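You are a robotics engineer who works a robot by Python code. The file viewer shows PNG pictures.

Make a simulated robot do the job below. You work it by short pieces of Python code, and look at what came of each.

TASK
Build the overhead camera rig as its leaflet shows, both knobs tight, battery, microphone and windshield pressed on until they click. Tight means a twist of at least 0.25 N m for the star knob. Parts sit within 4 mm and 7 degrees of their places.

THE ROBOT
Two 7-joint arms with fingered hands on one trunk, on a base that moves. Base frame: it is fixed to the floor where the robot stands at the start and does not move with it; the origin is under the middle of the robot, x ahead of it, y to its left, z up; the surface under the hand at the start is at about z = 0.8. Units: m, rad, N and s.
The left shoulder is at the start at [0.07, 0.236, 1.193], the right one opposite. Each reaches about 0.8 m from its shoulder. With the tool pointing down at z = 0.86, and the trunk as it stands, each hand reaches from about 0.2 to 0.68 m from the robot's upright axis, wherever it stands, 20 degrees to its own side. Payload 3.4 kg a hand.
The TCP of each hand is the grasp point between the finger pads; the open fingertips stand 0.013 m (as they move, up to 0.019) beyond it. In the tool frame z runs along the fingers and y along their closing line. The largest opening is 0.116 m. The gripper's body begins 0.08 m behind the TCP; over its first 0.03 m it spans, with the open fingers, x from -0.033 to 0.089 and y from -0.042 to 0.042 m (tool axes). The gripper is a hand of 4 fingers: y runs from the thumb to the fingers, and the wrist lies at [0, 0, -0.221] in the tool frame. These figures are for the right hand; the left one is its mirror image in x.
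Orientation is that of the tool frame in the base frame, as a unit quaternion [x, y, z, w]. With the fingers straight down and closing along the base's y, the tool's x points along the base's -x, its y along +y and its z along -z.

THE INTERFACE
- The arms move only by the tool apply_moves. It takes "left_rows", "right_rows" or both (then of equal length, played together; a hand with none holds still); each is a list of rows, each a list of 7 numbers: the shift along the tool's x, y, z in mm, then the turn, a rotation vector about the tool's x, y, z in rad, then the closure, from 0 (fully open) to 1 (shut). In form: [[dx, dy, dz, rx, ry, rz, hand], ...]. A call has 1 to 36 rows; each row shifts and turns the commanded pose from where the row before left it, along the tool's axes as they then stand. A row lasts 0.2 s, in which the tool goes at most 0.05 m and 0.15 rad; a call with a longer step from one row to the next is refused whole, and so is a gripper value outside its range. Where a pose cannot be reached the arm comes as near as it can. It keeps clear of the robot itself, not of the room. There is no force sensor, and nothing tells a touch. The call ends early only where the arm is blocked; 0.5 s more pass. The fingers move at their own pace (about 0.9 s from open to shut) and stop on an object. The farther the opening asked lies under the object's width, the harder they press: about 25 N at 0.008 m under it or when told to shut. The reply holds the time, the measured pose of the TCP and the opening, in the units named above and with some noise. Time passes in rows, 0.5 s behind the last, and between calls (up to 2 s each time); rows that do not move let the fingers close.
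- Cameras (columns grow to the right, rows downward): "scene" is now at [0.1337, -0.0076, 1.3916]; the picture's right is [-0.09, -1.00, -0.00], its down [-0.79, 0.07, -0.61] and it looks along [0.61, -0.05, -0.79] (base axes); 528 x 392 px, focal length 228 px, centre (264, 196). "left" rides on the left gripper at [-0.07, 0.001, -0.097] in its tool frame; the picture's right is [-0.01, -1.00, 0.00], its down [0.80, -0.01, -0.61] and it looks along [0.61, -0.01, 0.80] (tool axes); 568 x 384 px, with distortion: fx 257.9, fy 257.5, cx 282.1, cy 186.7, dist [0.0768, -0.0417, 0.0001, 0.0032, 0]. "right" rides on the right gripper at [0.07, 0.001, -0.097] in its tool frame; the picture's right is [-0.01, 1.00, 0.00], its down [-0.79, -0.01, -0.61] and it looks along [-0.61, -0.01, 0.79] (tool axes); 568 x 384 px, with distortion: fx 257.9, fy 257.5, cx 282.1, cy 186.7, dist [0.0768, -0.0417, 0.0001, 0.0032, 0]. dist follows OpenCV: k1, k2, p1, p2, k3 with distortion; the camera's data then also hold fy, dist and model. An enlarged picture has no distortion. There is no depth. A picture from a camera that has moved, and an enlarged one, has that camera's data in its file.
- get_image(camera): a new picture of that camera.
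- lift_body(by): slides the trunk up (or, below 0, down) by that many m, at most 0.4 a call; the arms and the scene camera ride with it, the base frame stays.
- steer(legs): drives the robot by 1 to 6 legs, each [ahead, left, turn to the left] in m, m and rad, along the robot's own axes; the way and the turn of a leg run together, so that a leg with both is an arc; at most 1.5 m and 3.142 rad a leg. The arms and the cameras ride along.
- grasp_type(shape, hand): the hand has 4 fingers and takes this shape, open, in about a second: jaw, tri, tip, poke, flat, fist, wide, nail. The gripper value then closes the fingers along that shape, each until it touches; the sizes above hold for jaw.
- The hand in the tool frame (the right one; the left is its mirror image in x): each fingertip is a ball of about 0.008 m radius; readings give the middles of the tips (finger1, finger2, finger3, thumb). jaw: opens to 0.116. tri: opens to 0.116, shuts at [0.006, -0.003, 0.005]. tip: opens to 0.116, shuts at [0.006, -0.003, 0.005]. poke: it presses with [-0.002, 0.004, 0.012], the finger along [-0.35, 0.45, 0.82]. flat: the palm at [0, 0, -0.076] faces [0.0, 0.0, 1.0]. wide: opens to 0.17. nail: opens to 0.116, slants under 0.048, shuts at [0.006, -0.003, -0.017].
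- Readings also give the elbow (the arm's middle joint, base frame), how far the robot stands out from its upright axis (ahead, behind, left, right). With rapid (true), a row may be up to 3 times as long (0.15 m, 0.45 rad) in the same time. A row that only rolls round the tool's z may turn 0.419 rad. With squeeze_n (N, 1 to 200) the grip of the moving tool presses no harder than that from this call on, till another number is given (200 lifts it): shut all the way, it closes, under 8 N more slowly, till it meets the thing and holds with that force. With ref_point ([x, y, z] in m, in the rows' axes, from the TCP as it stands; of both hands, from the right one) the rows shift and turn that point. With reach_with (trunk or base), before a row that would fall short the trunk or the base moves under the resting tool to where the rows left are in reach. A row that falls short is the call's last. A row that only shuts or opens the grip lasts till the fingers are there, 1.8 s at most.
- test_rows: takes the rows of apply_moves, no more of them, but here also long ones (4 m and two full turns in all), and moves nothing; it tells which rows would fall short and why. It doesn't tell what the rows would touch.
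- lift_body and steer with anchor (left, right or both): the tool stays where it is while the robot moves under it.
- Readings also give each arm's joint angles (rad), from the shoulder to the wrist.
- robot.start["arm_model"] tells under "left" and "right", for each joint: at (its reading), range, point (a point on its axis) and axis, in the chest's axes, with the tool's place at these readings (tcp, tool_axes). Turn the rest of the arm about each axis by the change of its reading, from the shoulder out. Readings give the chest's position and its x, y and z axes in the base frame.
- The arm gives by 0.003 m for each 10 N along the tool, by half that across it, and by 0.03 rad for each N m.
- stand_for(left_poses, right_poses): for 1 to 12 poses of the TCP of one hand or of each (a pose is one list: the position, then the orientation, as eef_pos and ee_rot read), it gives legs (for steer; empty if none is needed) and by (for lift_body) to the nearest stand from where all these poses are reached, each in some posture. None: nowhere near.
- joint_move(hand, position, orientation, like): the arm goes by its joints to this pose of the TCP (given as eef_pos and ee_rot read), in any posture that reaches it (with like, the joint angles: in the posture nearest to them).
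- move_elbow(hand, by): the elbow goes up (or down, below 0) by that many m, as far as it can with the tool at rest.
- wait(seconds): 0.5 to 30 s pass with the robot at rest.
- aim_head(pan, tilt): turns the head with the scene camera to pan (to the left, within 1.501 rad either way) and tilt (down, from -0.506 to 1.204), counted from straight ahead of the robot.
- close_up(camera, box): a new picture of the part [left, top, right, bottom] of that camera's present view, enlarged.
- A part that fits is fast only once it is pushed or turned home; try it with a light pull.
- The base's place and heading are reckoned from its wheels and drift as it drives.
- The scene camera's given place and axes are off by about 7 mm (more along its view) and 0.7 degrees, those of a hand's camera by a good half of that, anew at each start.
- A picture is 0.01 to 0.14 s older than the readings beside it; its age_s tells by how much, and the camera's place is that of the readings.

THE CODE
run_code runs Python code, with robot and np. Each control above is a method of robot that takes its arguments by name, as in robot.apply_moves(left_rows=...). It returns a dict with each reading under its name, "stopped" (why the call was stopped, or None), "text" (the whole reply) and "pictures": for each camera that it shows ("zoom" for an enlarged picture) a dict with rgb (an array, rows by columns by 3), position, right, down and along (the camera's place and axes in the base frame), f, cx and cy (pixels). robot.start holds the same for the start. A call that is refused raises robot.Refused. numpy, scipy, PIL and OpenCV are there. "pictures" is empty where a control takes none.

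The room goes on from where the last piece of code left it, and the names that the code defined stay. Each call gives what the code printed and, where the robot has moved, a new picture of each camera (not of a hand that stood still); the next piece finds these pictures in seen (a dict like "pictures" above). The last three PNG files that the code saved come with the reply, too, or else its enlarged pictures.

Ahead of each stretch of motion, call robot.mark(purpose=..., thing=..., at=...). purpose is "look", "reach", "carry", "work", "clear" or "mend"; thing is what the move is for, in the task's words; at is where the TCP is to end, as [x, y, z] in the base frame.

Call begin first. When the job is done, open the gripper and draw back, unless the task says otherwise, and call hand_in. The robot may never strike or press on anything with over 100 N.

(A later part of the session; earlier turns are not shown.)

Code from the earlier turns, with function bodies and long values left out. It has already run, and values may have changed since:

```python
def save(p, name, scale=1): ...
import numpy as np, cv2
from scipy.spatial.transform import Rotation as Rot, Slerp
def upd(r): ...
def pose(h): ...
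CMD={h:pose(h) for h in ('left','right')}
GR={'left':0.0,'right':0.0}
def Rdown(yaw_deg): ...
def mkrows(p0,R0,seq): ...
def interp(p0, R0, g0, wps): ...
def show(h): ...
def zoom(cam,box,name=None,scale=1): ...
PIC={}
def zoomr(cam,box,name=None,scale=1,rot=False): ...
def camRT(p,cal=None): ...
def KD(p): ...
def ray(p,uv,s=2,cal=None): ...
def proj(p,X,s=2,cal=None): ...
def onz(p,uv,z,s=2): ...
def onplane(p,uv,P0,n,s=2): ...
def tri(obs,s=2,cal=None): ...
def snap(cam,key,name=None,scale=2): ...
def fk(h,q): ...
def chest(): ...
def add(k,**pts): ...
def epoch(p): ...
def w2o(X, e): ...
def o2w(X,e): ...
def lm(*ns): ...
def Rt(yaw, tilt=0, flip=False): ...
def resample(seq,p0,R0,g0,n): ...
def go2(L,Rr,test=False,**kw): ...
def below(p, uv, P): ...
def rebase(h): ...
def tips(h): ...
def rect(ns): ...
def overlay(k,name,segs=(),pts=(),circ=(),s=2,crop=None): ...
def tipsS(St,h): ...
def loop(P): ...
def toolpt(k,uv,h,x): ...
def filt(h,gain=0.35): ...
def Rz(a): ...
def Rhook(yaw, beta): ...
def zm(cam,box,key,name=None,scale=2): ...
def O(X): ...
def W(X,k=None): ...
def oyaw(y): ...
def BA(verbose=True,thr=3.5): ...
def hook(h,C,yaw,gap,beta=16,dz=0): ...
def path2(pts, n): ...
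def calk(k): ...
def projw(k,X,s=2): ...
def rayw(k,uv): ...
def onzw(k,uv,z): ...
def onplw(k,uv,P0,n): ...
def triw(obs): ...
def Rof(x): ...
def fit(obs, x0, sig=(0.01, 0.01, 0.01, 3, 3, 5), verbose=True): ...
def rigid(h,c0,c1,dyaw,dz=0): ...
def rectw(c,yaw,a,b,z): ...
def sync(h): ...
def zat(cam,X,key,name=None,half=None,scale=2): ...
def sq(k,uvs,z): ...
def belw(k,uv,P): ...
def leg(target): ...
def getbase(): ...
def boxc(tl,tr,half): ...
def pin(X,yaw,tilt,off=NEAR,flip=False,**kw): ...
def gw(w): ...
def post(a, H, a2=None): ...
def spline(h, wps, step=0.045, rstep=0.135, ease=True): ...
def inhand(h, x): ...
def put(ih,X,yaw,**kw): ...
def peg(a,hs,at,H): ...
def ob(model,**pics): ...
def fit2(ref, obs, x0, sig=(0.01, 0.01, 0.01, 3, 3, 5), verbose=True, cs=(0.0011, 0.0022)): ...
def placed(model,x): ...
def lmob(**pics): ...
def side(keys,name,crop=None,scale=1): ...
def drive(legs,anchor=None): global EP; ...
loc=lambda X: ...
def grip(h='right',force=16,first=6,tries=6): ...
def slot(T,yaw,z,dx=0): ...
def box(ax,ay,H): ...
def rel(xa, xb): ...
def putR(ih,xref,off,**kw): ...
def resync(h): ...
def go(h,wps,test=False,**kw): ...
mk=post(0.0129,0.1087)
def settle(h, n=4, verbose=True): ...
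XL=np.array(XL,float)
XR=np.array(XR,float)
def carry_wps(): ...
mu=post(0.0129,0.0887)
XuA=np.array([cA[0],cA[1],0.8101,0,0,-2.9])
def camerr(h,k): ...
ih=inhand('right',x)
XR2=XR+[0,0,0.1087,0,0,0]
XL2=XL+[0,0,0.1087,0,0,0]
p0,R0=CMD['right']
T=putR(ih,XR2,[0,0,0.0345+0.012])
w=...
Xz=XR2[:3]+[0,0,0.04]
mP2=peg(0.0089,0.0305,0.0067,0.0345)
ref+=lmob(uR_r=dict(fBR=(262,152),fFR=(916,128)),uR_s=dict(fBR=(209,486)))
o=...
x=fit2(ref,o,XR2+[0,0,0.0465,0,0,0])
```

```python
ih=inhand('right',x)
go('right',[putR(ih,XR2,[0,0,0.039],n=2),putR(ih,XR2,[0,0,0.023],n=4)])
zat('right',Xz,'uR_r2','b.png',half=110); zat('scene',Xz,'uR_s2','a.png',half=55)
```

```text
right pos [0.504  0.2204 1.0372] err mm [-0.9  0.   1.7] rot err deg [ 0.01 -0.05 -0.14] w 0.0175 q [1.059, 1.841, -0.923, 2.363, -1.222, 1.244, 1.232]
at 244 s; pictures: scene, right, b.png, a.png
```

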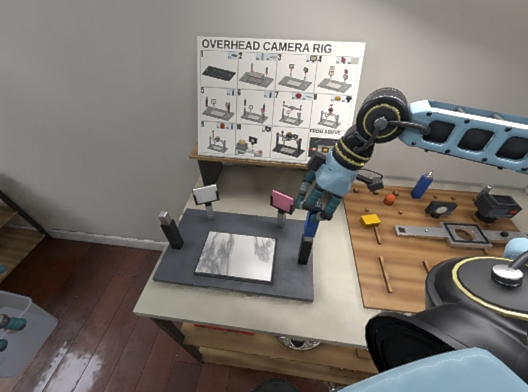

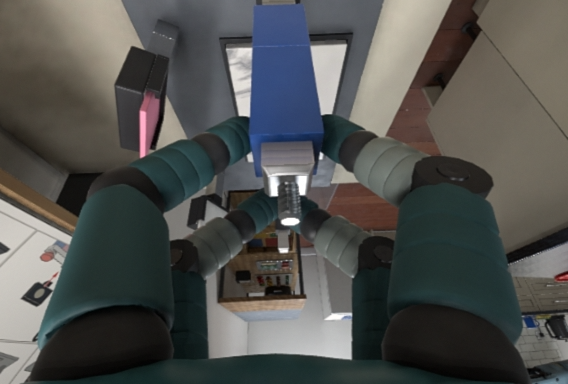

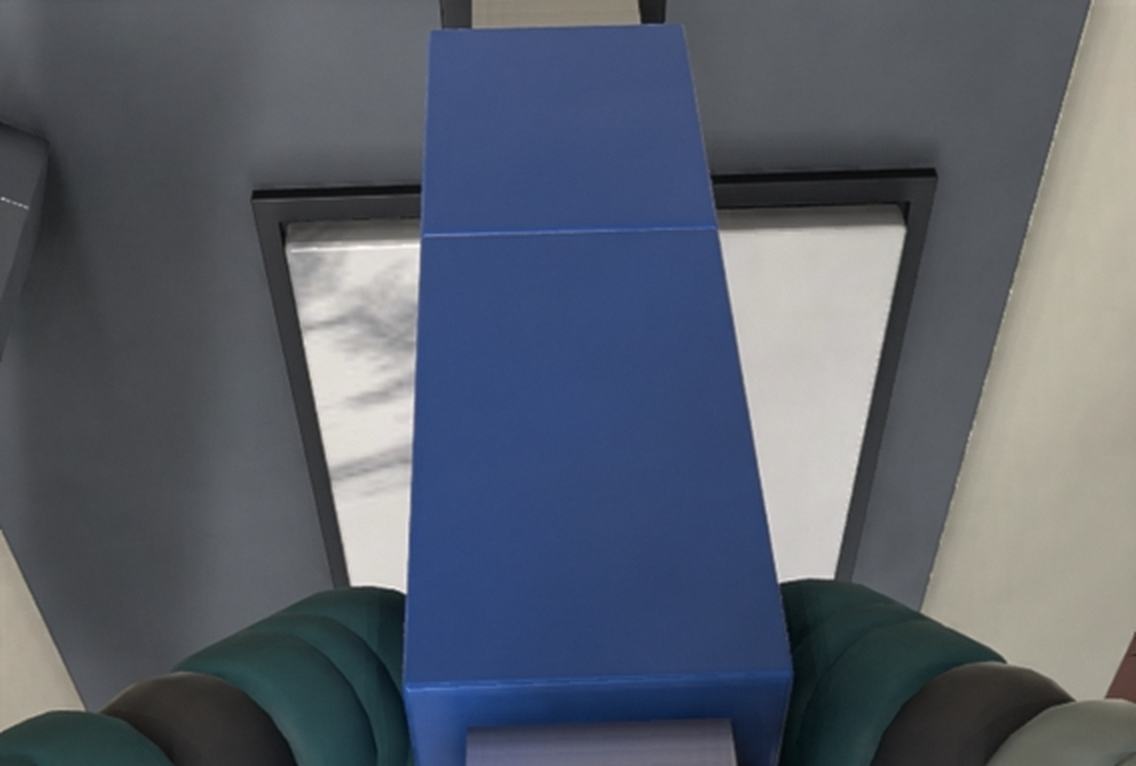

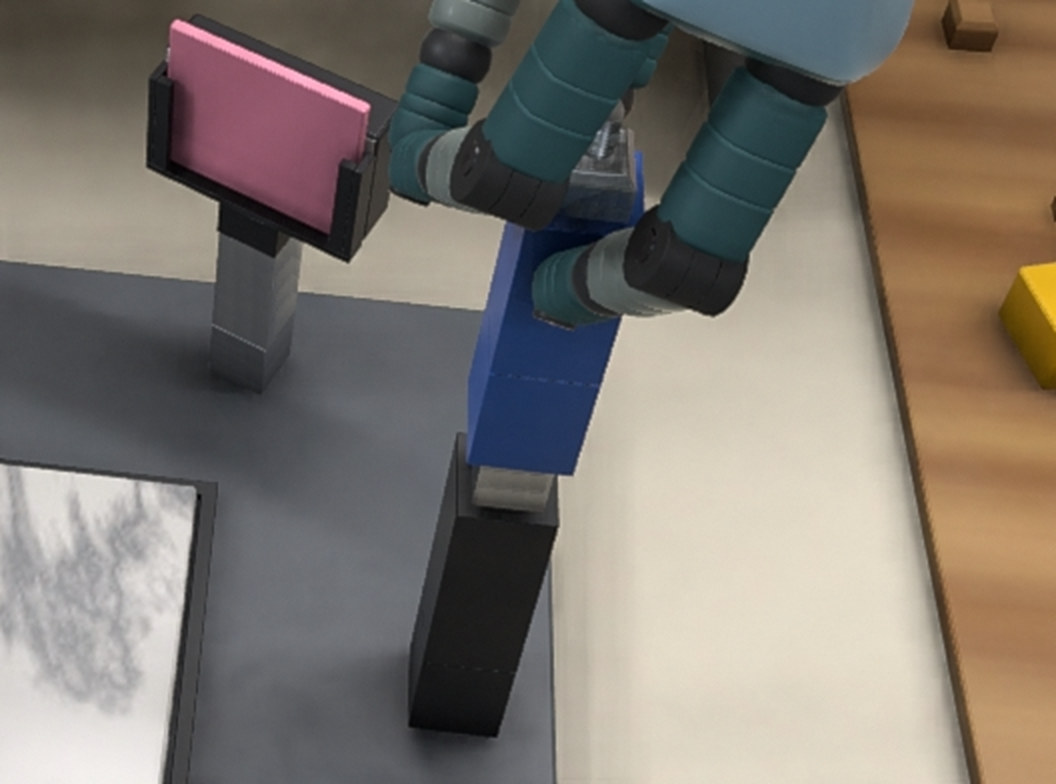

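```python
go('right',[putR(ih,XR2,[0,0,-0.003],n=5)])
cB2,yA,wA=boxc('blueB_tl','blueB_tr',0.013); print(cB2,yA,wA)
G=pin([cB2[0]-0.0005,cB2[1]-0.001,0.886],-2.9,40)
p0,R0=CMD['right']
robot.mark(purpose='clear',thing='first blue column',at=list(map(float,p0+[0,-0.03,0.055])))
go('right',[dict(p=p0+[0,0,0.003],g=gw(0.042),gnow=True,n=2)])
pre=G['p']-G['R'][:,2]*0.05+[0,0,0.005]
wps=spline('right',[dict(p=p0+[0,-0.025,0.055],R=R0),dict(p=O([0.55,0.08,1.07]),R=Rt(oyaw(60),25)),dict(p=O([0.66,-0.13,1.01]),R=Rt(oyaw(18),35)),dict(p=pre,R=G['R'])])
robot.mark(purpose='reach',thing='second blue column',at=list(map(float,G['p'])))
go('right',wps)
zat('scene',Xz,'uR_s3','a.png',half=55)
zat('right',[cB2[0],cB2[1],0.89],'uB_r','b.png',half=120)
```

```text
right pos [0.5036 0.2196 1.0144] err mm [-1.3 -0.8  4.9] rot err deg [-0.16 -0.36 -0.2 ] w 0.0177 q [1.016, 1.847, -0.974, 2.374, -1.279, 1.169, 1.223]
[ 0.7876 -0.2214  0.8988] -3.2844210705914074 0.02568978040882097
right pos [0.505  0.22   1.0118] err mm [ 0.1 -0.4 -0.7] rot err deg [-0.08 -0.14 -0.07] w 0.0408 q [1.016, 1.848, -0.976, 2.377, -1.278, 1.166, 1.223]
right pos [ 0.7642 -0.2239  0.9452] err mm [ 0.6 -1.2  0.4] rot err deg [-0.1  -0.02  0.14] w 0.0414 q [1.199, 1.904, -1.656, 1.187, -1.136, 0.525, 1.36]
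at 250 s; pictures: scene, right, a.png, b.png
```

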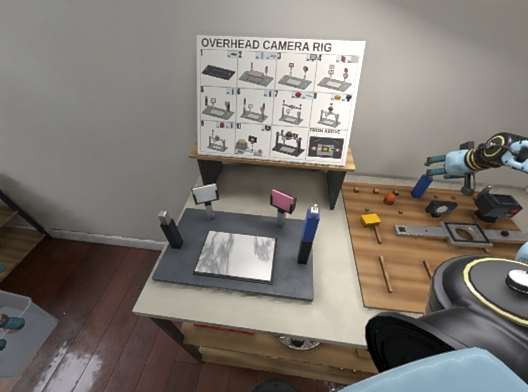

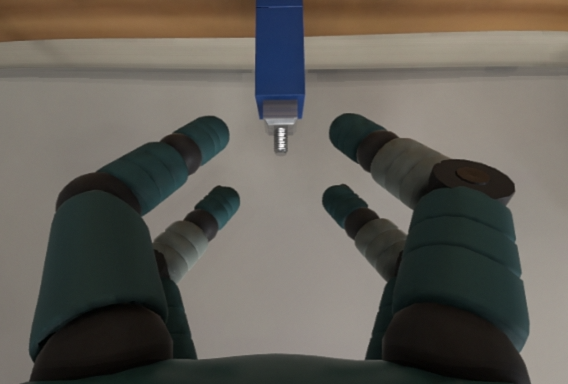

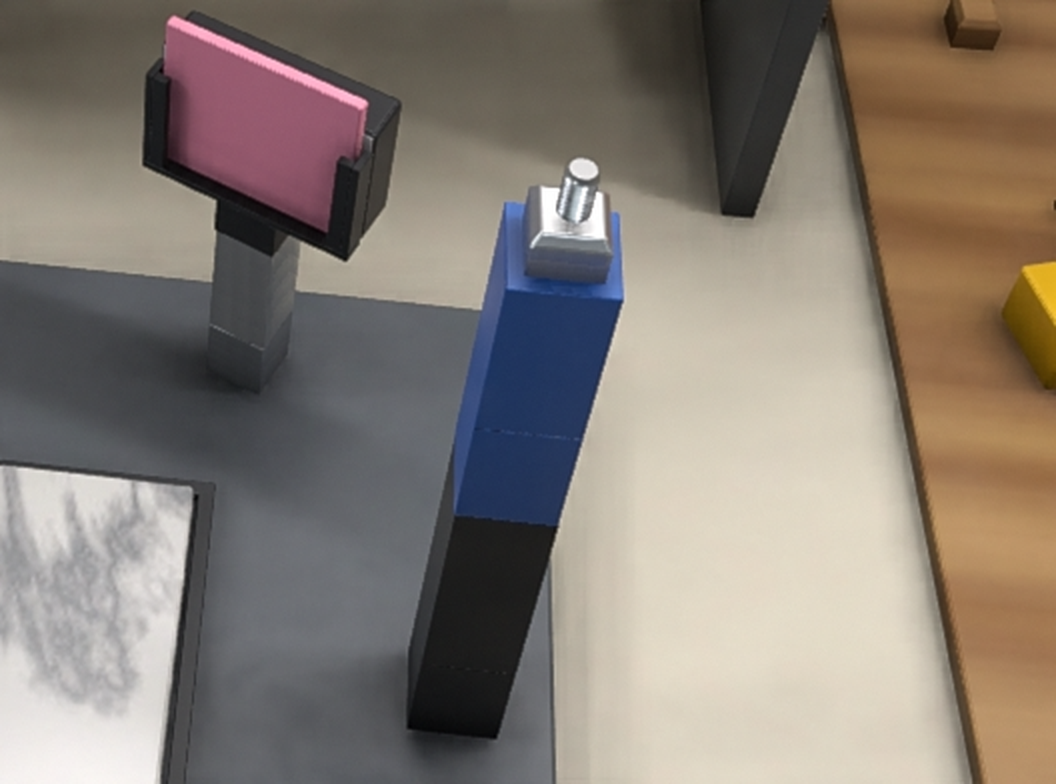

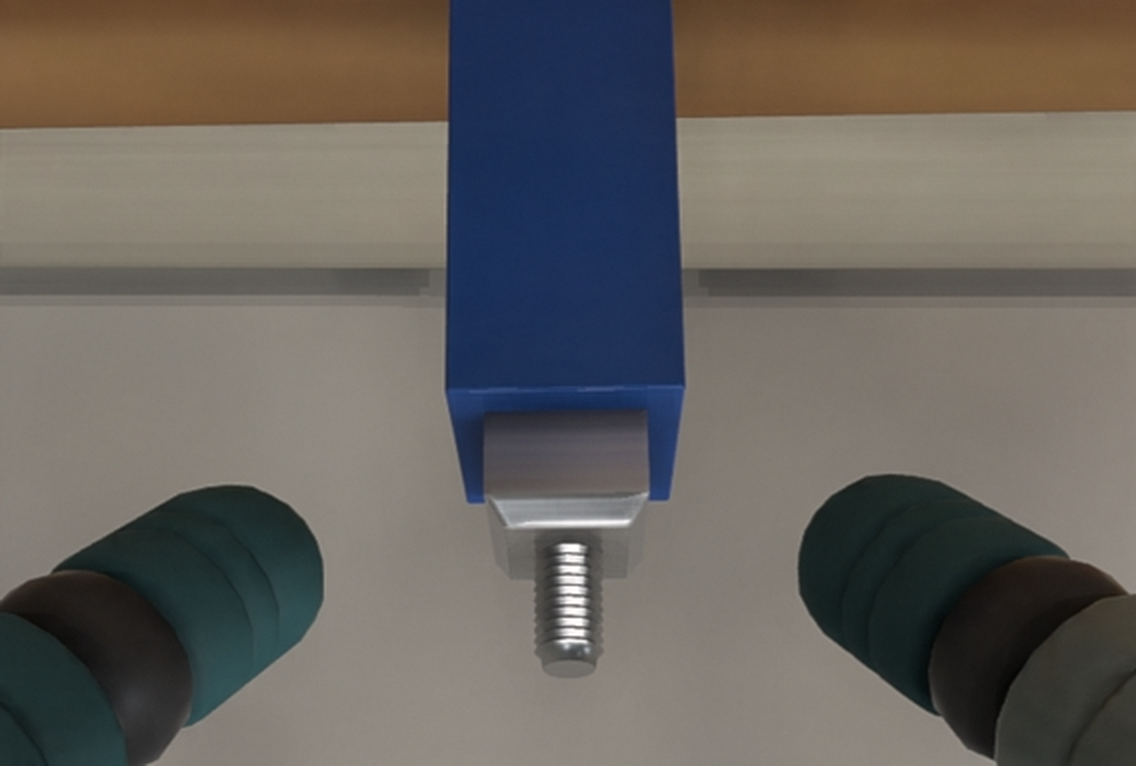

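```python
XuB=np.array([cB2[0],cB2[1],0.8101,0,0,-2.9])
x=fit(ob(mu,uB_r=dict(TFR=(446,390),TFL=(685,385),TKR=(467,503),TKL=(668,499),TFR_BFR=(450,10),TFL_BFL=(671,10))),XuB,sig=(.005,.005,.001,.3,.3,1)); print(rel(XuB,x))
e=camerr('right','uB_r'); print(e*1000)
G=pin([x[0]-0.5*e[0],x[1]-0.5*e[1]-0.0003,0.886],-2.9,40)
robot.mark(purpose='reach',thing='second blue column',at=list(map(float,G['p'])))
go('right',[dict(p=G['p'],R=G['R'],v=0.02)])
grip(force=20,first=5)
zat('right',[x[0],x[1],0.86],'uB_r3','b.png',half=150)
```

```text
pos [ 0.7881 -0.2217  0.8106] tilt x,y, yaw [-0.04 -0.   -3.  ] sd [1.1 0.3 0.6] [0.23 0.28 0.54]
  res [('uB_r', [0.0, -1.0]), ('uB_r', [-1.0, 1.0]), ('uB_r', [1.0, -1.0]), ('uB_r', [0.0, 0.0]), ('uB_r', [-0.0]), ('uB_r', [0.0])]
(array([ 0.5, -0.3,  0.5]), array([-0.04, -0.  , -0.1 ]))
[ 0.1543  0.0197 -0.3807]
right pos [ 0.7969 -0.2242  0.9028] err mm [ 0.3 -0.   1.3] rot err deg [ 0.09 -0.14 -0.03] w 0.0414 q [1.269, 1.688, -1.847, 0.906, -0.862, 0.478, 1.141]
right pos [ 0.7971 -0.224   0.9025] err mm [0.5 0.2 1. ] rot err deg [ 0.05 -0.13  0.07] w 0.0171 q [1.269, 1.688, -1.847, 0.908, -0.862, 0.478, 1.141]
grip after 1 [[0.0197, 0.0201, 0.0039], [-0.0188, 0.0106, 0.0024], [-0.0198, 0.0007, 0.0012], [0.0182, -0.0167, 0.0048]]
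at 255 s; pictures: scene, right, b.png
```

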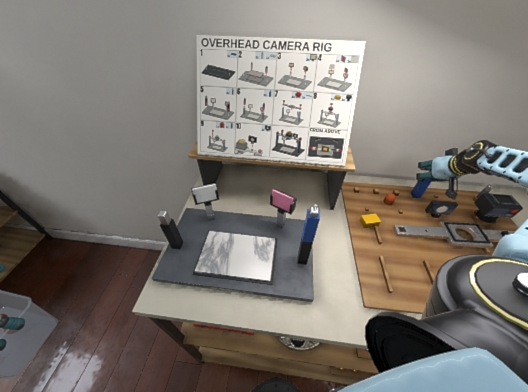

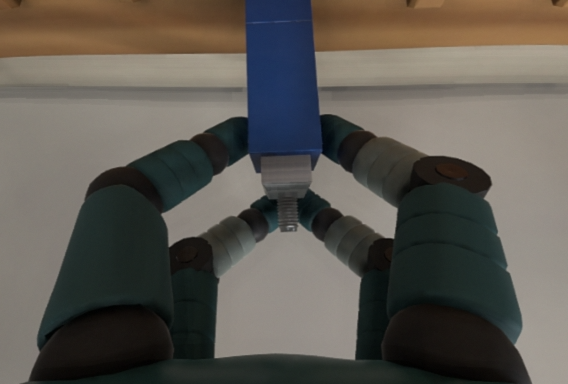

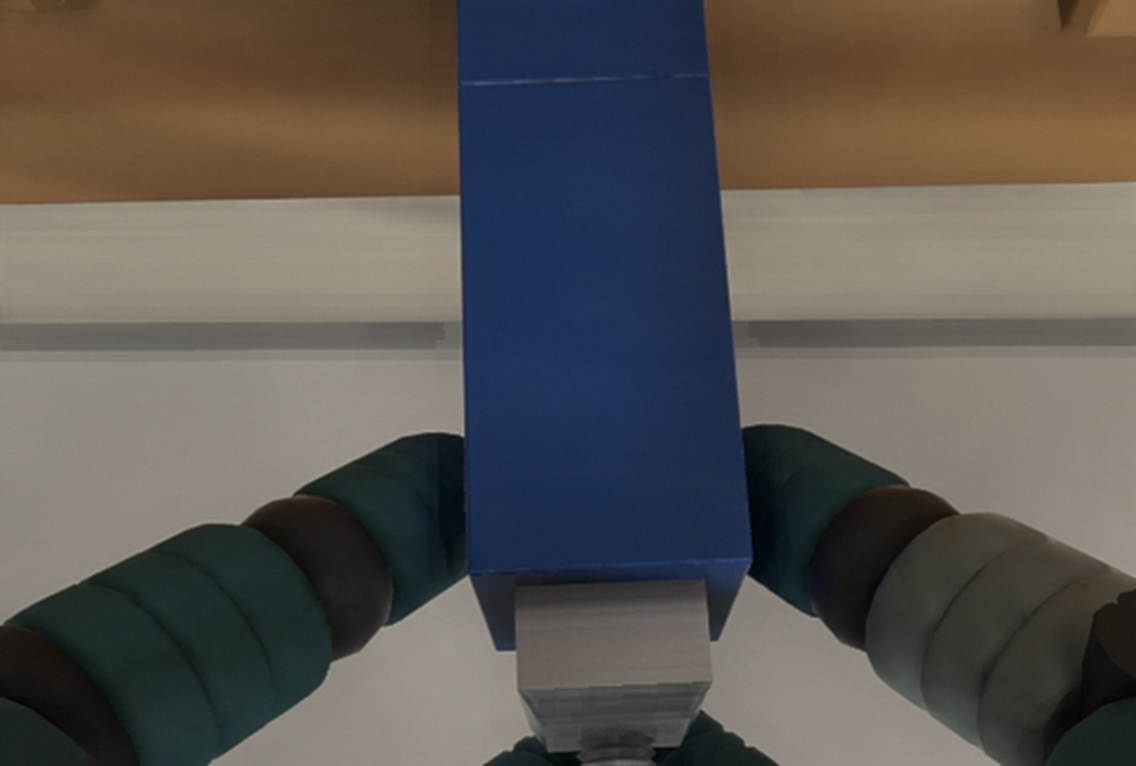

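```python
x=fit(ob(mu,uB_r3=dict(TFR=(469,574),TFL=(751,561),TKR=(497,650),TKL=(718,641),SFR=(460,85),SFL=(709,75))),XuB,sig=(.005,.005,.002,2,2,2))
ih=inhand('right',x); print(ih)
p0,R0=CMD['right']
T=putR(ih,XL2,[0,0,0.0345+0.012]); print(T)
w=spline('right',[dict(p=p0+[0,0,0.05],R=R0),dict(p=O([0.72,-0.14,1.04]),R=Rt(oyaw(6),40)),dict(p=O([0.63,0.03,1.095]),R=Rt(oyaw(28),40)),dict(p=O([0.595,0.23,1.10]),R=Rt(oyaw(52),40)),dict(p=O([0.55,0.46,1.085]),R=Rt(oyaw(80),40)),dict(p=T['p']+[0,-0.015,0.008],R=T['R']),dict(p=T['p'],R=T['R'])])
assert go('right',w+[putR(ih,XL2,[0,0,-0.002],n=5)],test=True)
robot.mark(purpose='carry',thing='second blue column',at=list(map(float,putR(ih,XL2,[0,0,0])['p'])))
go('right',w)
Xz=XL2[:3]+[0,0,0.04]
zat('right',Xz,'uL_r','b.png',half=130); zat('scene',Xz,'uL_s','a.png',half=55); zat('left',Xz,'uL_l','c.png',half=100)
```

```text
pos [ 0.7857 -0.2205  0.8122] tilt x,y, yaw [-1.8   0.65 -3.24] sd [0.6 0.4 0.3] [0.31 0.55 0.61]
  res [('uB_r3', [-2.0, -0.0]), ('uB_r3', [2.0, 0.0]), ('uB_r3', [-1.0, -1.0]), ('uB_r3', [1.0, -2.0]), ('uB_r3', [-3.0, 2.0]), ('uB_r3', [3.0, 1.0])]
(array([0.0679, 0.0014, 0.0595]), array([[-0.7599,  0.0163, -0.6498],
       [-0.0059,  0.9995,  0.0319],
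       [ 0.65  ,  0.0281, -0.7594]]))
{'p': array([0.5332, 0.5763, 1.0618]), 'R': array([[-0.0736, -0.9971,  0.021 ],
       [-0.7565,  0.0695,  0.6503],
       [-0.6498,  0.0319, -0.7594]])}
29 every row is in reach
right pos [0.5323 0.5762 1.061 ] err mm [-0.9 -0.1 -0.8] rot err deg [-0.31 -0.1   0.05] w 0.0171 q [1.295, 0.585, -1.087, 1.663, -1.822, 1.206, 1.674]
at 261 s; pictures: scene, right, b.png, a.png, c.png
```

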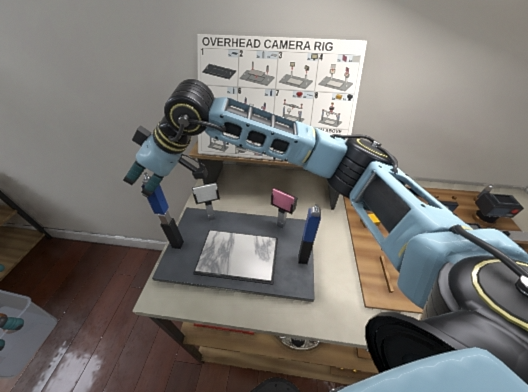

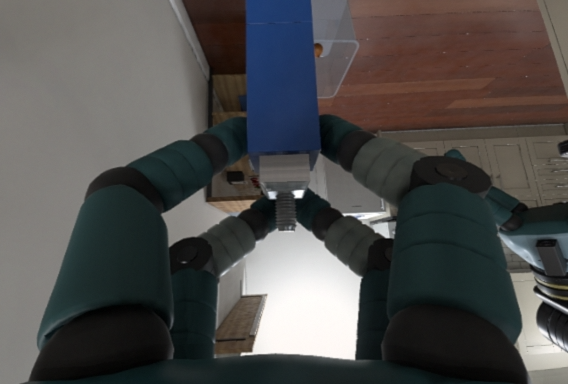

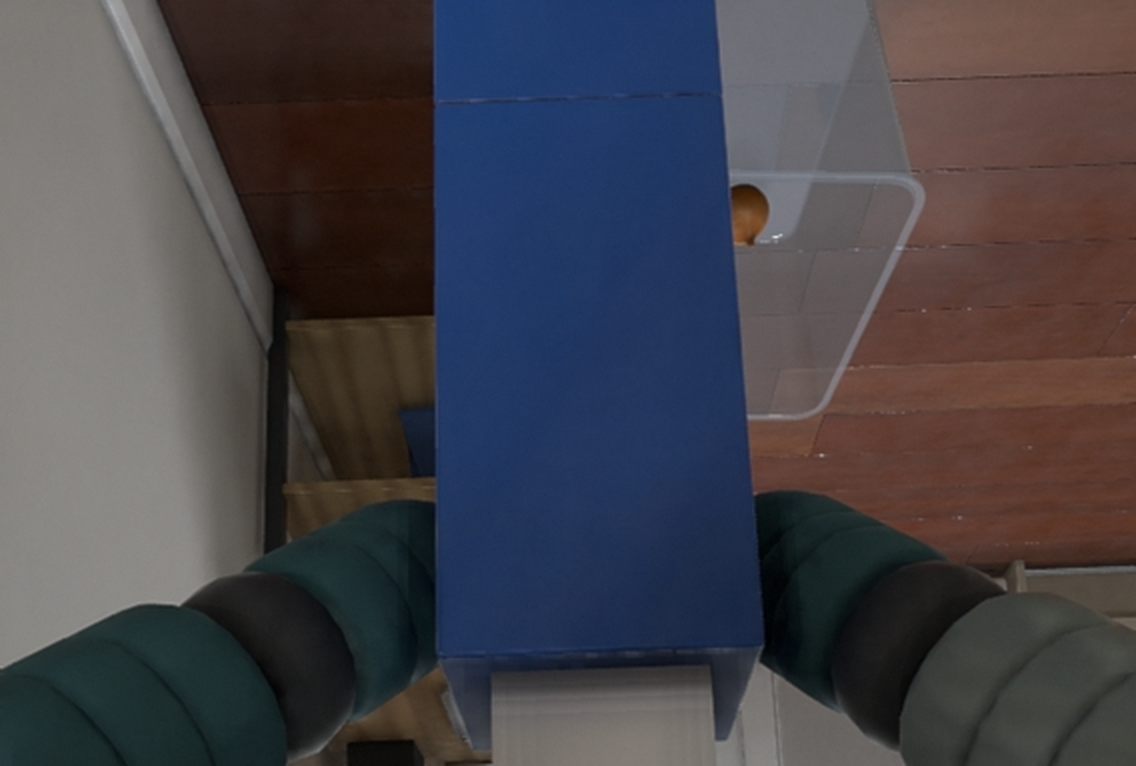

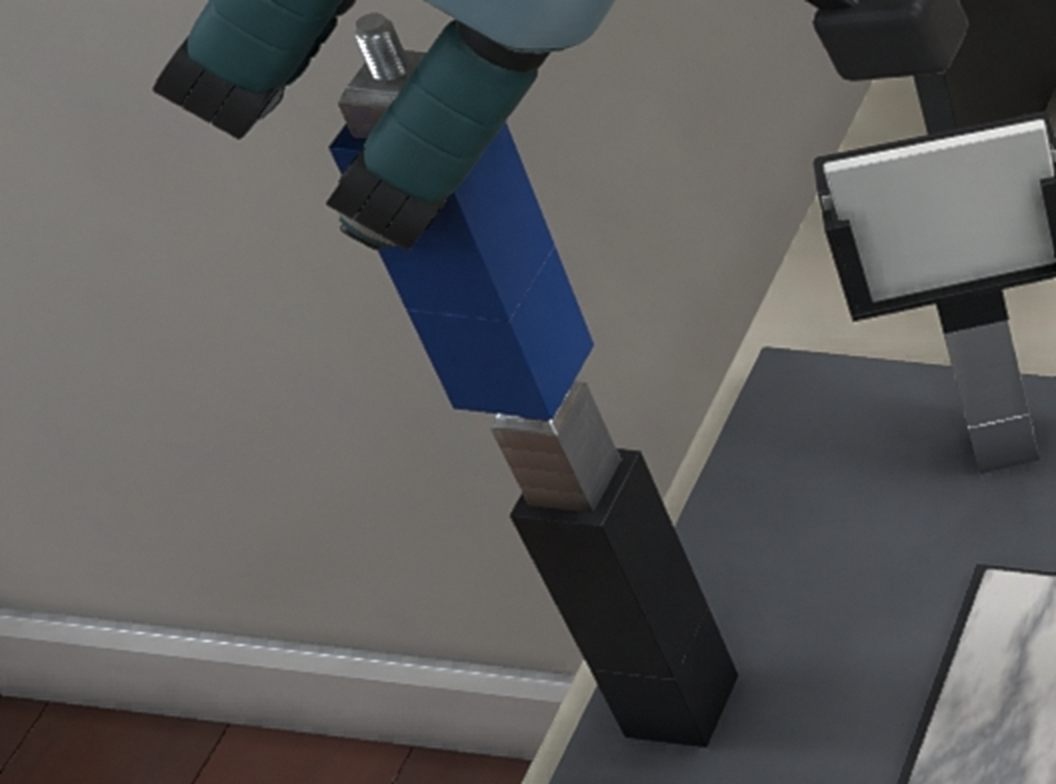

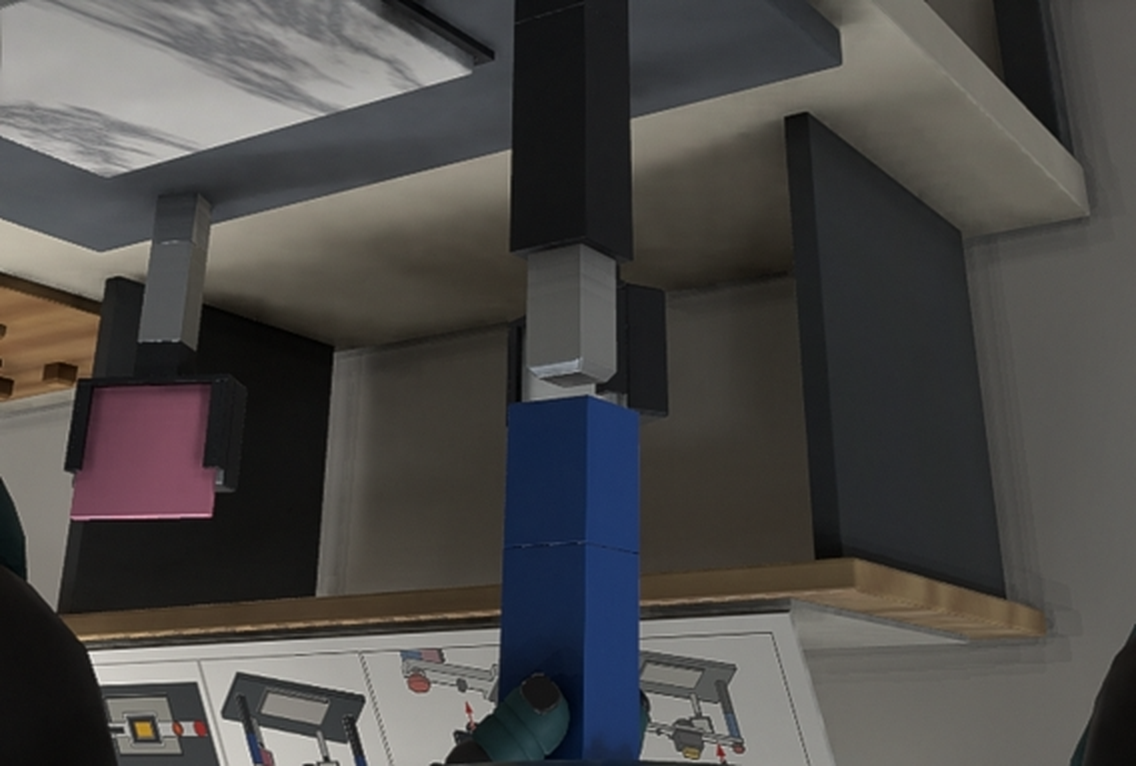

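```python
ref=ob(placed(mk,XL),uL_s=dict(BKL=(625,736),BFL=(707,746),BFR=(738,675),TKL=(511,516),TFL=(602,527),TFR=(641,452)),uL_l=dict(TKL=(586,238),TFL=(510,251),TKR=(634,260),SKL=(585,3),SFL=(515,21)))
ref+=ob(placed(mP2,XL2),uL_s=dict(SKL=(492,428),SFL=(555,435),SFR=(585,385)),uL_l=dict(SKL=(583,357),SFL=(527,367),SKR=(615,372)))
o=ob(mu,uL_s=dict(BKL=(454,407),BFL=(552,419),BFR=(594,343),SKL=(408,310),SFL=(509,321),SFR=(554,246),TKL=(330,148)),uL_l=dict(BKL=(588,395),BFL=(508,404),BKR=(638,411),SKL=(586,542),SFL=(504,546),SKR=(639,553)),uL_r=dict(SFR=(435,103),SFL=(721,94),TFR=(439,658),TFL=(764,646)))
x=fit2(ref,o,XL2+[0,0,0.0465,0,0,0]); print(rel(XL2,x))
assert np.abs(rel(XL2,x)[0][:2]).max()<5
ih=inhand('right',x)
go('right',[putR(ih,XL2,[0,0,0.039],n=2),putR(ih,XL2,[0,0,0.023],n=4)])
zat('scene',Xz,'uL_s2','a.png',half=55); zat('left',Xz,'uL_l2','c.png',half=100)
```

```text
pos [0.5273 0.564  0.9683] tilt x,y, yaw [ 1.01  0.34 86.01] sd [0.2 0.2 0.2] [0.22 0.18 0.41]
  rms 2.2 big [('uL_l', (515, 21), [-1.0, 6.0]), ('uL_s', (555, 435), [3.0, 4.0]), ('uL_l', (583, 357), [-2.0, -4.0]), ('uL_l', (527, 367), [-0.0, -5.0]), ('uL_l', (615, 372), [1.0, -5.0]), ('uL_r', (439, 658), [-4.0, -3.0])]
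(array([ 0.3, -0.9, 42.2]), array([ 0.41, -0.99,  0.01]))
right pos [0.53   0.5775 1.0414] err mm [-1.7 -0.3 -0.9] rot err deg [-0.01 -0.29  0.13] w 0.0164 q [1.267, 0.579, -1.112, 1.66, -1.857, 1.182, 1.672]
at 263 s; pictures: scene, right, a.png, c.png
```

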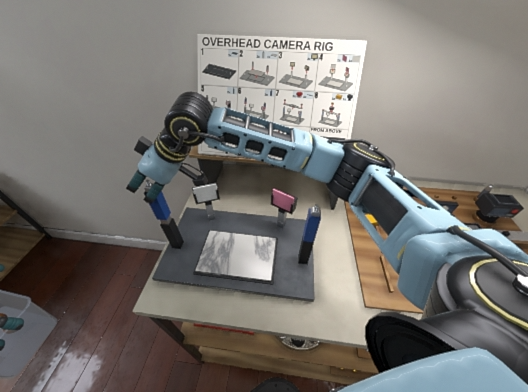

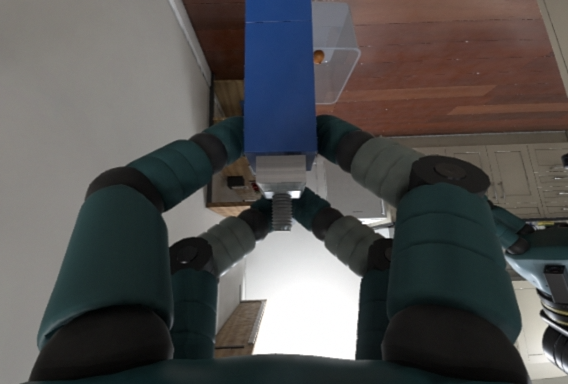

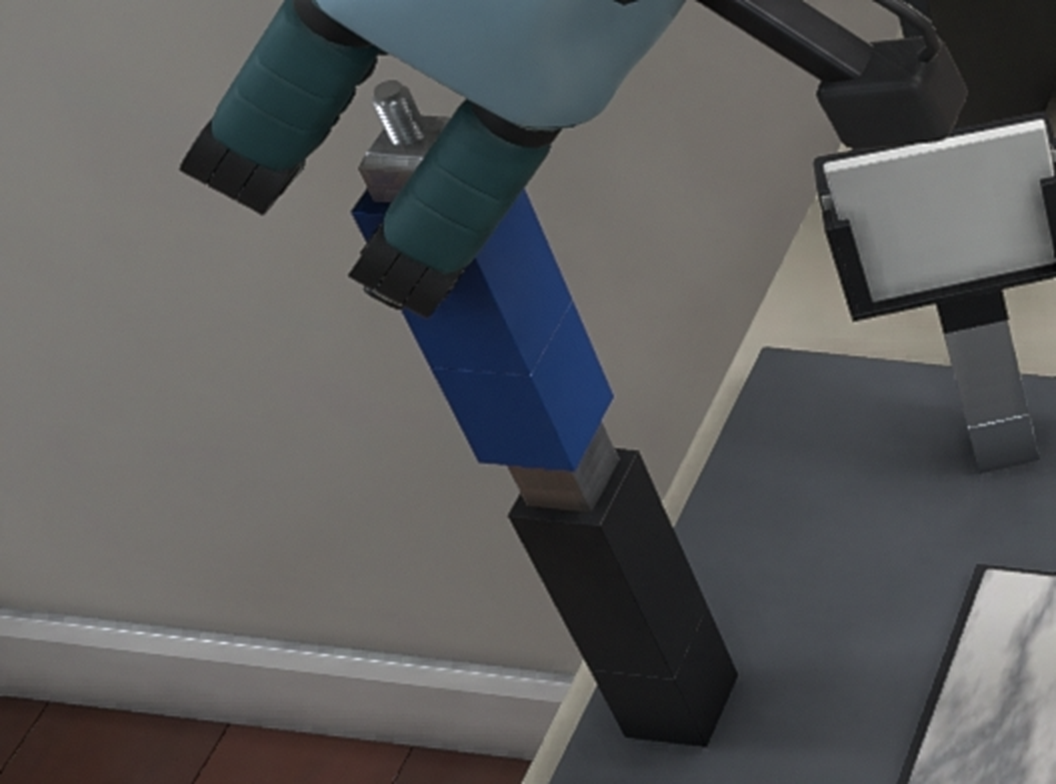

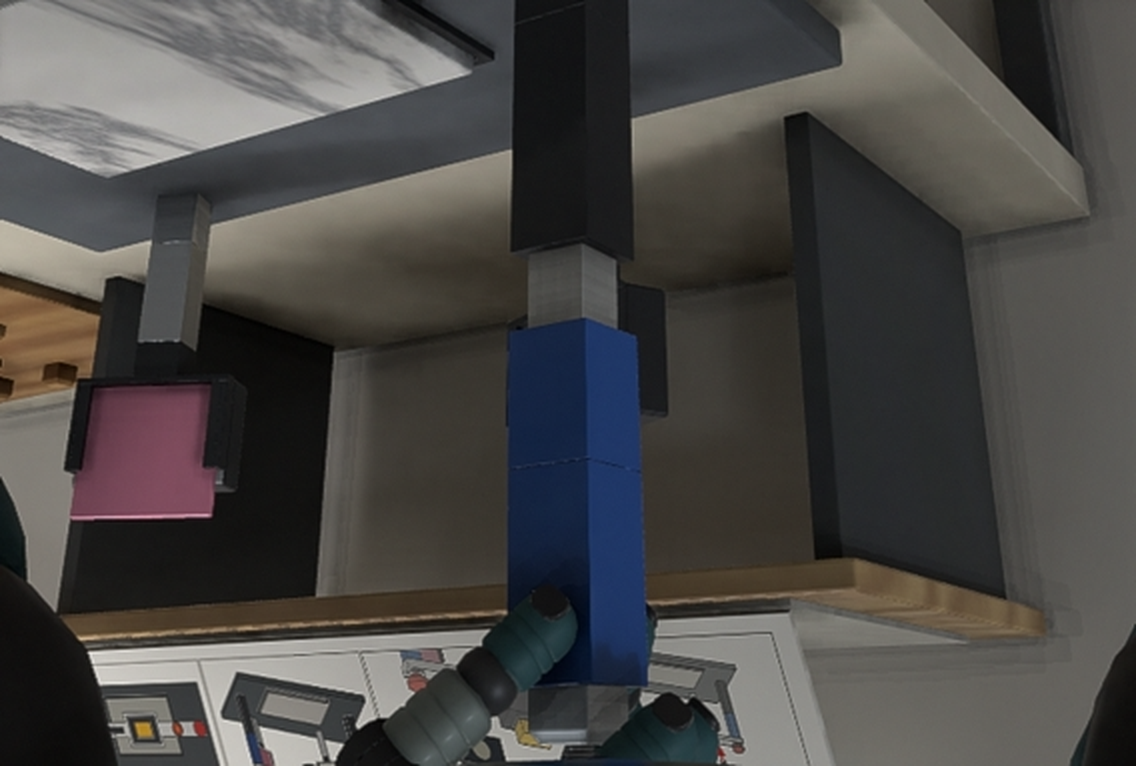

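```python
def tst(h,wps):
    p,R=CMD[h]; rows=[]
    for w in wps:
        q=np.array(w.get('p',p)); Q=w.get('R',R)
        rows.append(list(map(float,np.r_[R.T@(q-p)*1000,Rot.from_matrix(R.T@Q).as_rotvec(),w.get('g',GR[h])]))); p,R=q,Q
    t=robot.test_rows(**{h+'_rows':rows})['text']; print(t[:900]); print('---')
via=dict(p=O([0.58,0.15,1.09]),R=Rt(oyaw(86),15))
tst('right',[via,dict(p=O([0.61,-0.288,0.93]),R=Rt(oyaw(87),0)),dict(p=O([0.61,-0.288,0.83]))])
tst('right',[via,dict(p=O([0.41,-0.41,0.93]),R=Rt(oyaw(30),0)),dict(p=O([0.41,-0.41,0.83]))])
tst('right',[dict(p=O([0.526,0.564,1.08]),R=Rt(oyaw(86),0)),dict(p=O([0.526,0.564,1.04]))])
tst('right',[dict(p=O([0.513,0.384,1.08]),R=Rt(oyaw(86),0)),dict(p=O([0.55,0.1,1.08]))])
tst('right',[dict(p=O([0.50,0.204,1.08]),R=Rt(oyaw(86),0)),dict(p=O([0.5,0.204,1.04]))])
print(robot.start['arm_model']['right'])
print([k for k in PIC])
```

```text
every row is in reach
right fingertips at the last pose, as now bent (base frame): [[0.588, -0.306, 0.826], [0.599, -0.268, 0.828], [0.609, -0.269, 0.829], [0.624, -0.307, 0.826]]
---
every row is in reach
right fingertips at the last pose, as now bent (base frame): [[0.382, -0.402, 0.826], [0.419, -0.391, 0.828], [0.424, -0.4, 0.829], [0.401, -0.433, 0.826]]
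---
every row is in reach
right fingertips at the last pose, as now bent (base frame): [[0.506, 0.547, 1.036], [0.518, 0.584, 1.038], [0.528, 0.584, 1.039], [0.542, 0.545, 1.036]]
---
every row is in reach
right fingertips at the last pose, as now bent (base frame): [[0.529, 0.083, 1.076], [0.54, 0.12, 1.078], [0.55, 0.119, 1.079], [0.565, 0.081, 1.076]]
---
every row is in reach
right fingertips at the last pose, as now bent (base frame): [[0.479, 0.187, 1.036], [0.491, 0.224, 1.038], [0.501, 0.224, 1.039], [0.515, 0.185, 1.036]]
---
{'at': [1.23308, 0.98681, -0.88331, 2.0471, -1.55631, 2.00992, 2.57035], 'range': [[-1.15192, 2.96706], [-0.40143, 2.56563], [-2.56563, 2.56563], [0.03491, 2.51327], [-2.86234, 2.86234], [-2.00713, 2.00713], [-3.00197, 3.00197]], 'point': [[0.0668, -0.1687, 0.0003], [0.0668, -0.2356, 0.0004], [0.1095, -0.304, -0.0145], [0.2326, -0.4516, -0.038], [0.304, -0.3933, 0.004], [0.4047, -0.2362, 0.0921], [0.4049, -0.2362, 0.0371]], 'axis': [[0.0, -1.0, 0.0004], [-0.3288, -0.0004, -0.9444], [0.5207, -0.8344, -0.1809], [-0.246, -0.3495, 0.9041], [0.4879, 0.7613, 0.4271], [-0.841, 0.541, -0.0037], [0.0042, -0.0003, -1.0]], 'slides': [False, False, False, False, False, False, False], 'tcp': [0.4056, -0.2362, -0.1293], 'tool_axes': [[-1.0, 0.0004, -0.0042], [0.0004, 1.0, -0.0003], [0.0042, -0.0003, -1.0]]}
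['s0', 'r0', 'l0', 'bp1', 's1', 't1', 't2', 't3', 'r1', 'r2', 'r3', 'l1', 's2', 's2z', 'l1z', 's2p', 's2s', 'r0s', 'l2', 'r4', 'r5', 'l3', 'l3a', 'l3b', 's3', 'l4', 'l5', 'l6', 's4', 'l6a', 'l7', 's5', 'l8', 's6', 'l9', 's6r', 'l9z', 'r6', 's6rz', 's7p', 's7s', 'r7', 'r7b', 'l10', 's8', 's9', 's10', 'l11', 'r11', 's11', 'l12', 'r12', 's12', 'l13', 'r13', 's13', 'l14', 'r14', 's14', 'r15', 's15', 'l15', 'r15b', 'l15b', 'r16', 's16', 'r17', 'r18', 's18', 'r19', 'r20', 's20', 'r21', 'r22', 's22', 'l22', 'l23', 'r23', 'l24', 'r25', 'r26', 'r27', 'r28', 's28', 'l28', 's28b', 'l29', 'r29', 'l30', 'r31', 'r32', 'r33', 'r34', 's34', 'l34', 'l35', 'r35', 'l36', 'r36', 'r37', 'r38', 'r39', 'r40', 's40', 'l40', 'l41', 'r41', 'r42', 's42', 's42b', 'l42', 'l42r', 'r43', 'r44', 'r45', 's45', 'l45', 'l46', 'r46', 'l47', 'r47', 's47', 'r48', 'r49', 's49', 'l49', 'l50', 'r50', 'r51', 's51', 'l51', 's51b', 'r52', 'r53', 'r54', 'r55', 's55', 'l55', 's56', 'r56', 'cA_s', 'cA_r', 'cA_l', 'cA_s2', 'cA_s3', 'bB_r', 'cA_s4', 'bB_r2', 'bB_r3', 'bL_r', 'bL_s', 'bL_l', 'bL_s2', 'bL_l2', 'bL_l3', 'bL_l4', 'bL_s4', 'uA_r', 'uA_r3', 'uR_r', 'uR_s', 'uR_l', 'uR_r2', 'uR_s2', 'uR_s3', 'uB_r', 'uB_r3', 'uL_r', 'uL_s', 'uL_l', 'uL_s2', 'uL_l2']
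at 263 s; pictures: scene
```

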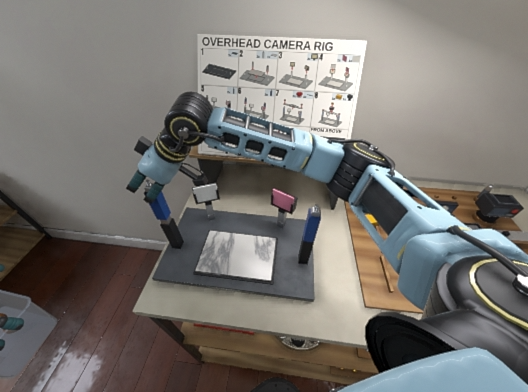

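```python
for k in PIC:
    p=PIC[k]
    try:
        uv=projw(k,[[0.61,-0.288,0.83],[0.44,-0.415,0.83]],1); H,Wd=p['rgb'].shape[:2]
        d=[np.linalg.norm(np.array(X)-p['position']) for X in ([0.61,-0.288,0.83],[0.44,-0.415,0.83])]
        fr=[(np.array(X)-p['position'])@np.array(p['along'])>0 for X in ([0.61,-0.288,0.83],[0.44,-0.415,0.83])]
        ins=[(0<u<Wd and 0<v<H and f) for (u,v),f in zip(uv,fr)]
        if any(ins): print(k,p['cam'],ins,[round(p['f']/dd/1000,2) for dd in d])
    except Exception as e: pass
save(PIC['t1'],'a.png',2); save(PIC['t2'],'b.png',2); save(PIC['t3'],'c.png',2)
```

```text
s0 scene [np.True_, np.True_] [np.float64(0.29), np.float64(0.3)]
r0 right [np.True_, np.True_] [np.float64(0.6), np.float64(0.67)]
l0 left [np.True_, np.False_] [np.float64(0.47), np.float64(0.4)]
s1 scene [np.True_, np.True_] [np.float64(0.29), np.float64(0.3)]
t2 scene [np.True_, np.False_] [np.float64(1.74), np.float64(1.81)]
t3 scene [np.True_, np.False_] [np.float64(1.35), np.float64(1.4)]
r2 right [np.True_, np.False_] [np.float64(1.67), np.float64(1.84)]
r3 right [np.False_, np.True_] [np.float64(1.57), np.float64(1.74)]
s2 scene [np.True_, np.True_] [np.float64(0.29), np.float64(0.3)]
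r5 right [np.True_, np.False_] [np.float64(1.17), np.float64(1.29)]
l3 left [np.True_, np.True_] [np.float64(0.68), np.float64(0.54)]
l3a left [np.True_, np.False_] [np.float64(1.34), np.float64(1.06)]
l4 left [np.True_, np.True_] [np.float64(0.8), np.float64(0.6)]
l5 left [np.True_, np.False_] [np.float64(0.81), np.float64(0.61)]
l6 left [np.True_, np.True_] [np.float64(0.7), np.float64(0.55)]
l7 left [np.True_, np.False_] [np.float64(0.81), np.float64(0.61)]
l8 left [np.True_, np.True_] [np.float64(0.79), np.float64(0.6)]
s6 scene [np.True_, np.False_] [np.float64(1.14), np.float64(1.19)]
l9 left [np.True_, np.True_] [np.float64(0.79), np.float64(0.6)]
s6r scene [np.True_, np.False_] [np.float64(0.86), np.float64(0.89)]
r6 right [np.True_, np.False_] [np.float64(0.83), np.float64(0.92)]
s7s scene [np.True_, np.False_] [np.float64(1.13), np.float64(1.12)]
r7b right [np.True_, np.False_] [np.float64(1.2), np.float64(1.04)]
s8 scene [np.True_, np.False_] [np.float64(0.95), np.float64(0.94)]
s9 scene [np.True_, np.False_] [np.float64(1.1), np.float64(1.09)]
s10 scene [np.True_, np.False_] [np.float64(1.1), np.float64(1.09)]
l55 left [np.True_, np.False_] [np.float64(1.31), np.float64(1.23)]
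cA_l left [np.True_, np.False_] [np.float64(1.25), np.float64(1.17)]
uR_l left [np.True_, np.False_] [np.float64(1.04), np.float64(0.97)]
at 263 s; pictures: a.png, b.png, c.png
```

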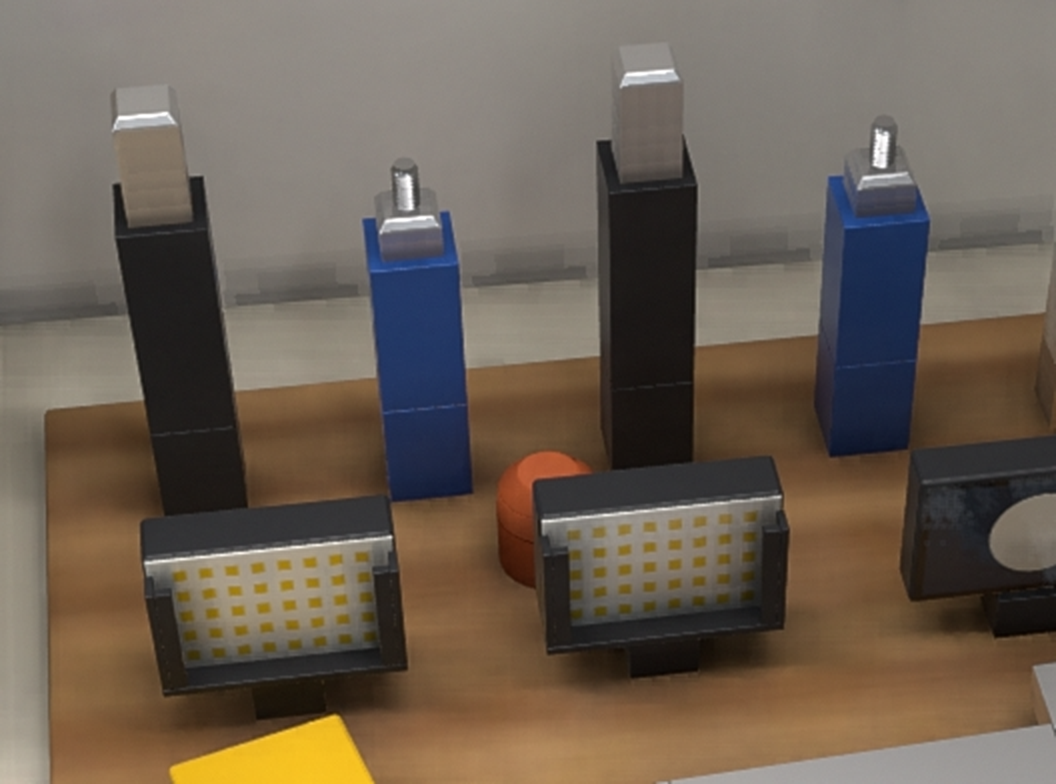

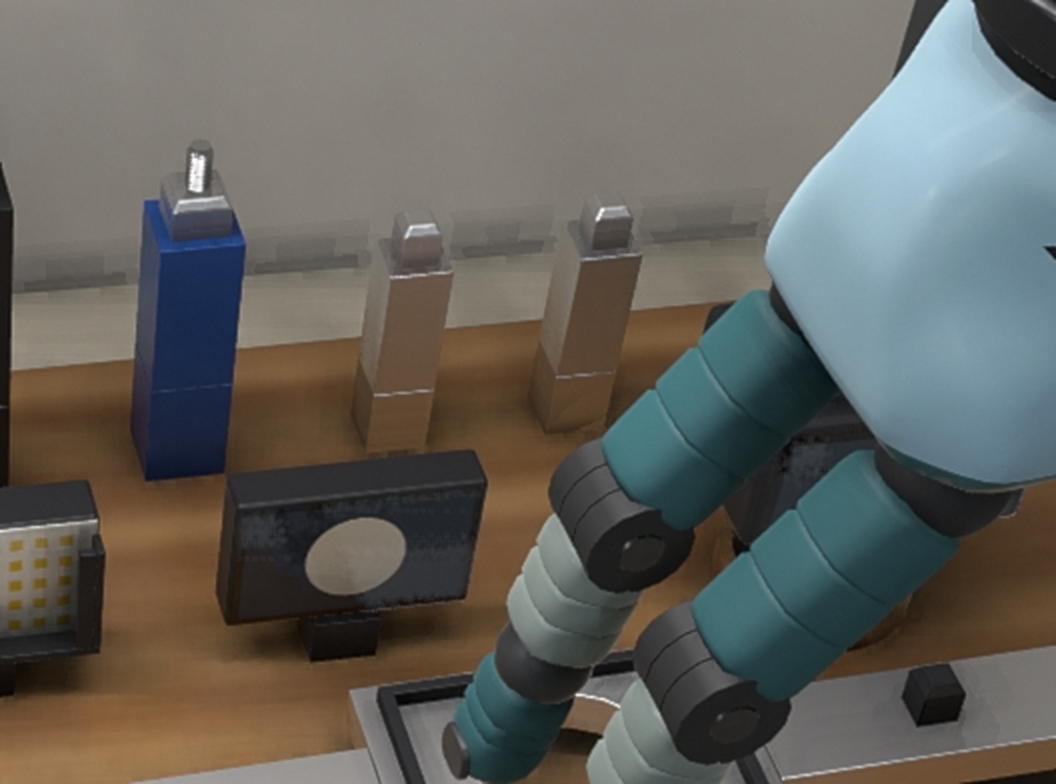

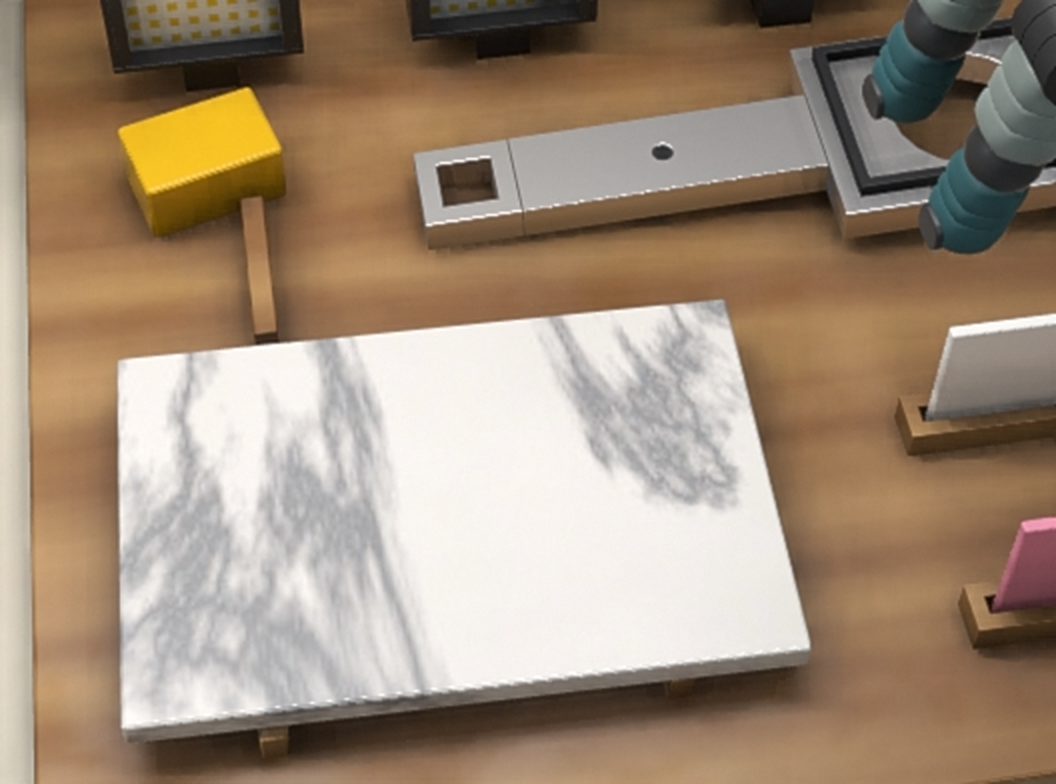

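```python
save(PIC['r2'],'a.png',2); save(PIC['r3'],'b.png',2); save(PIC['r5'],'c.png',2)
```

```text
at 263 s; pictures: a.png, b.png, c.png
```

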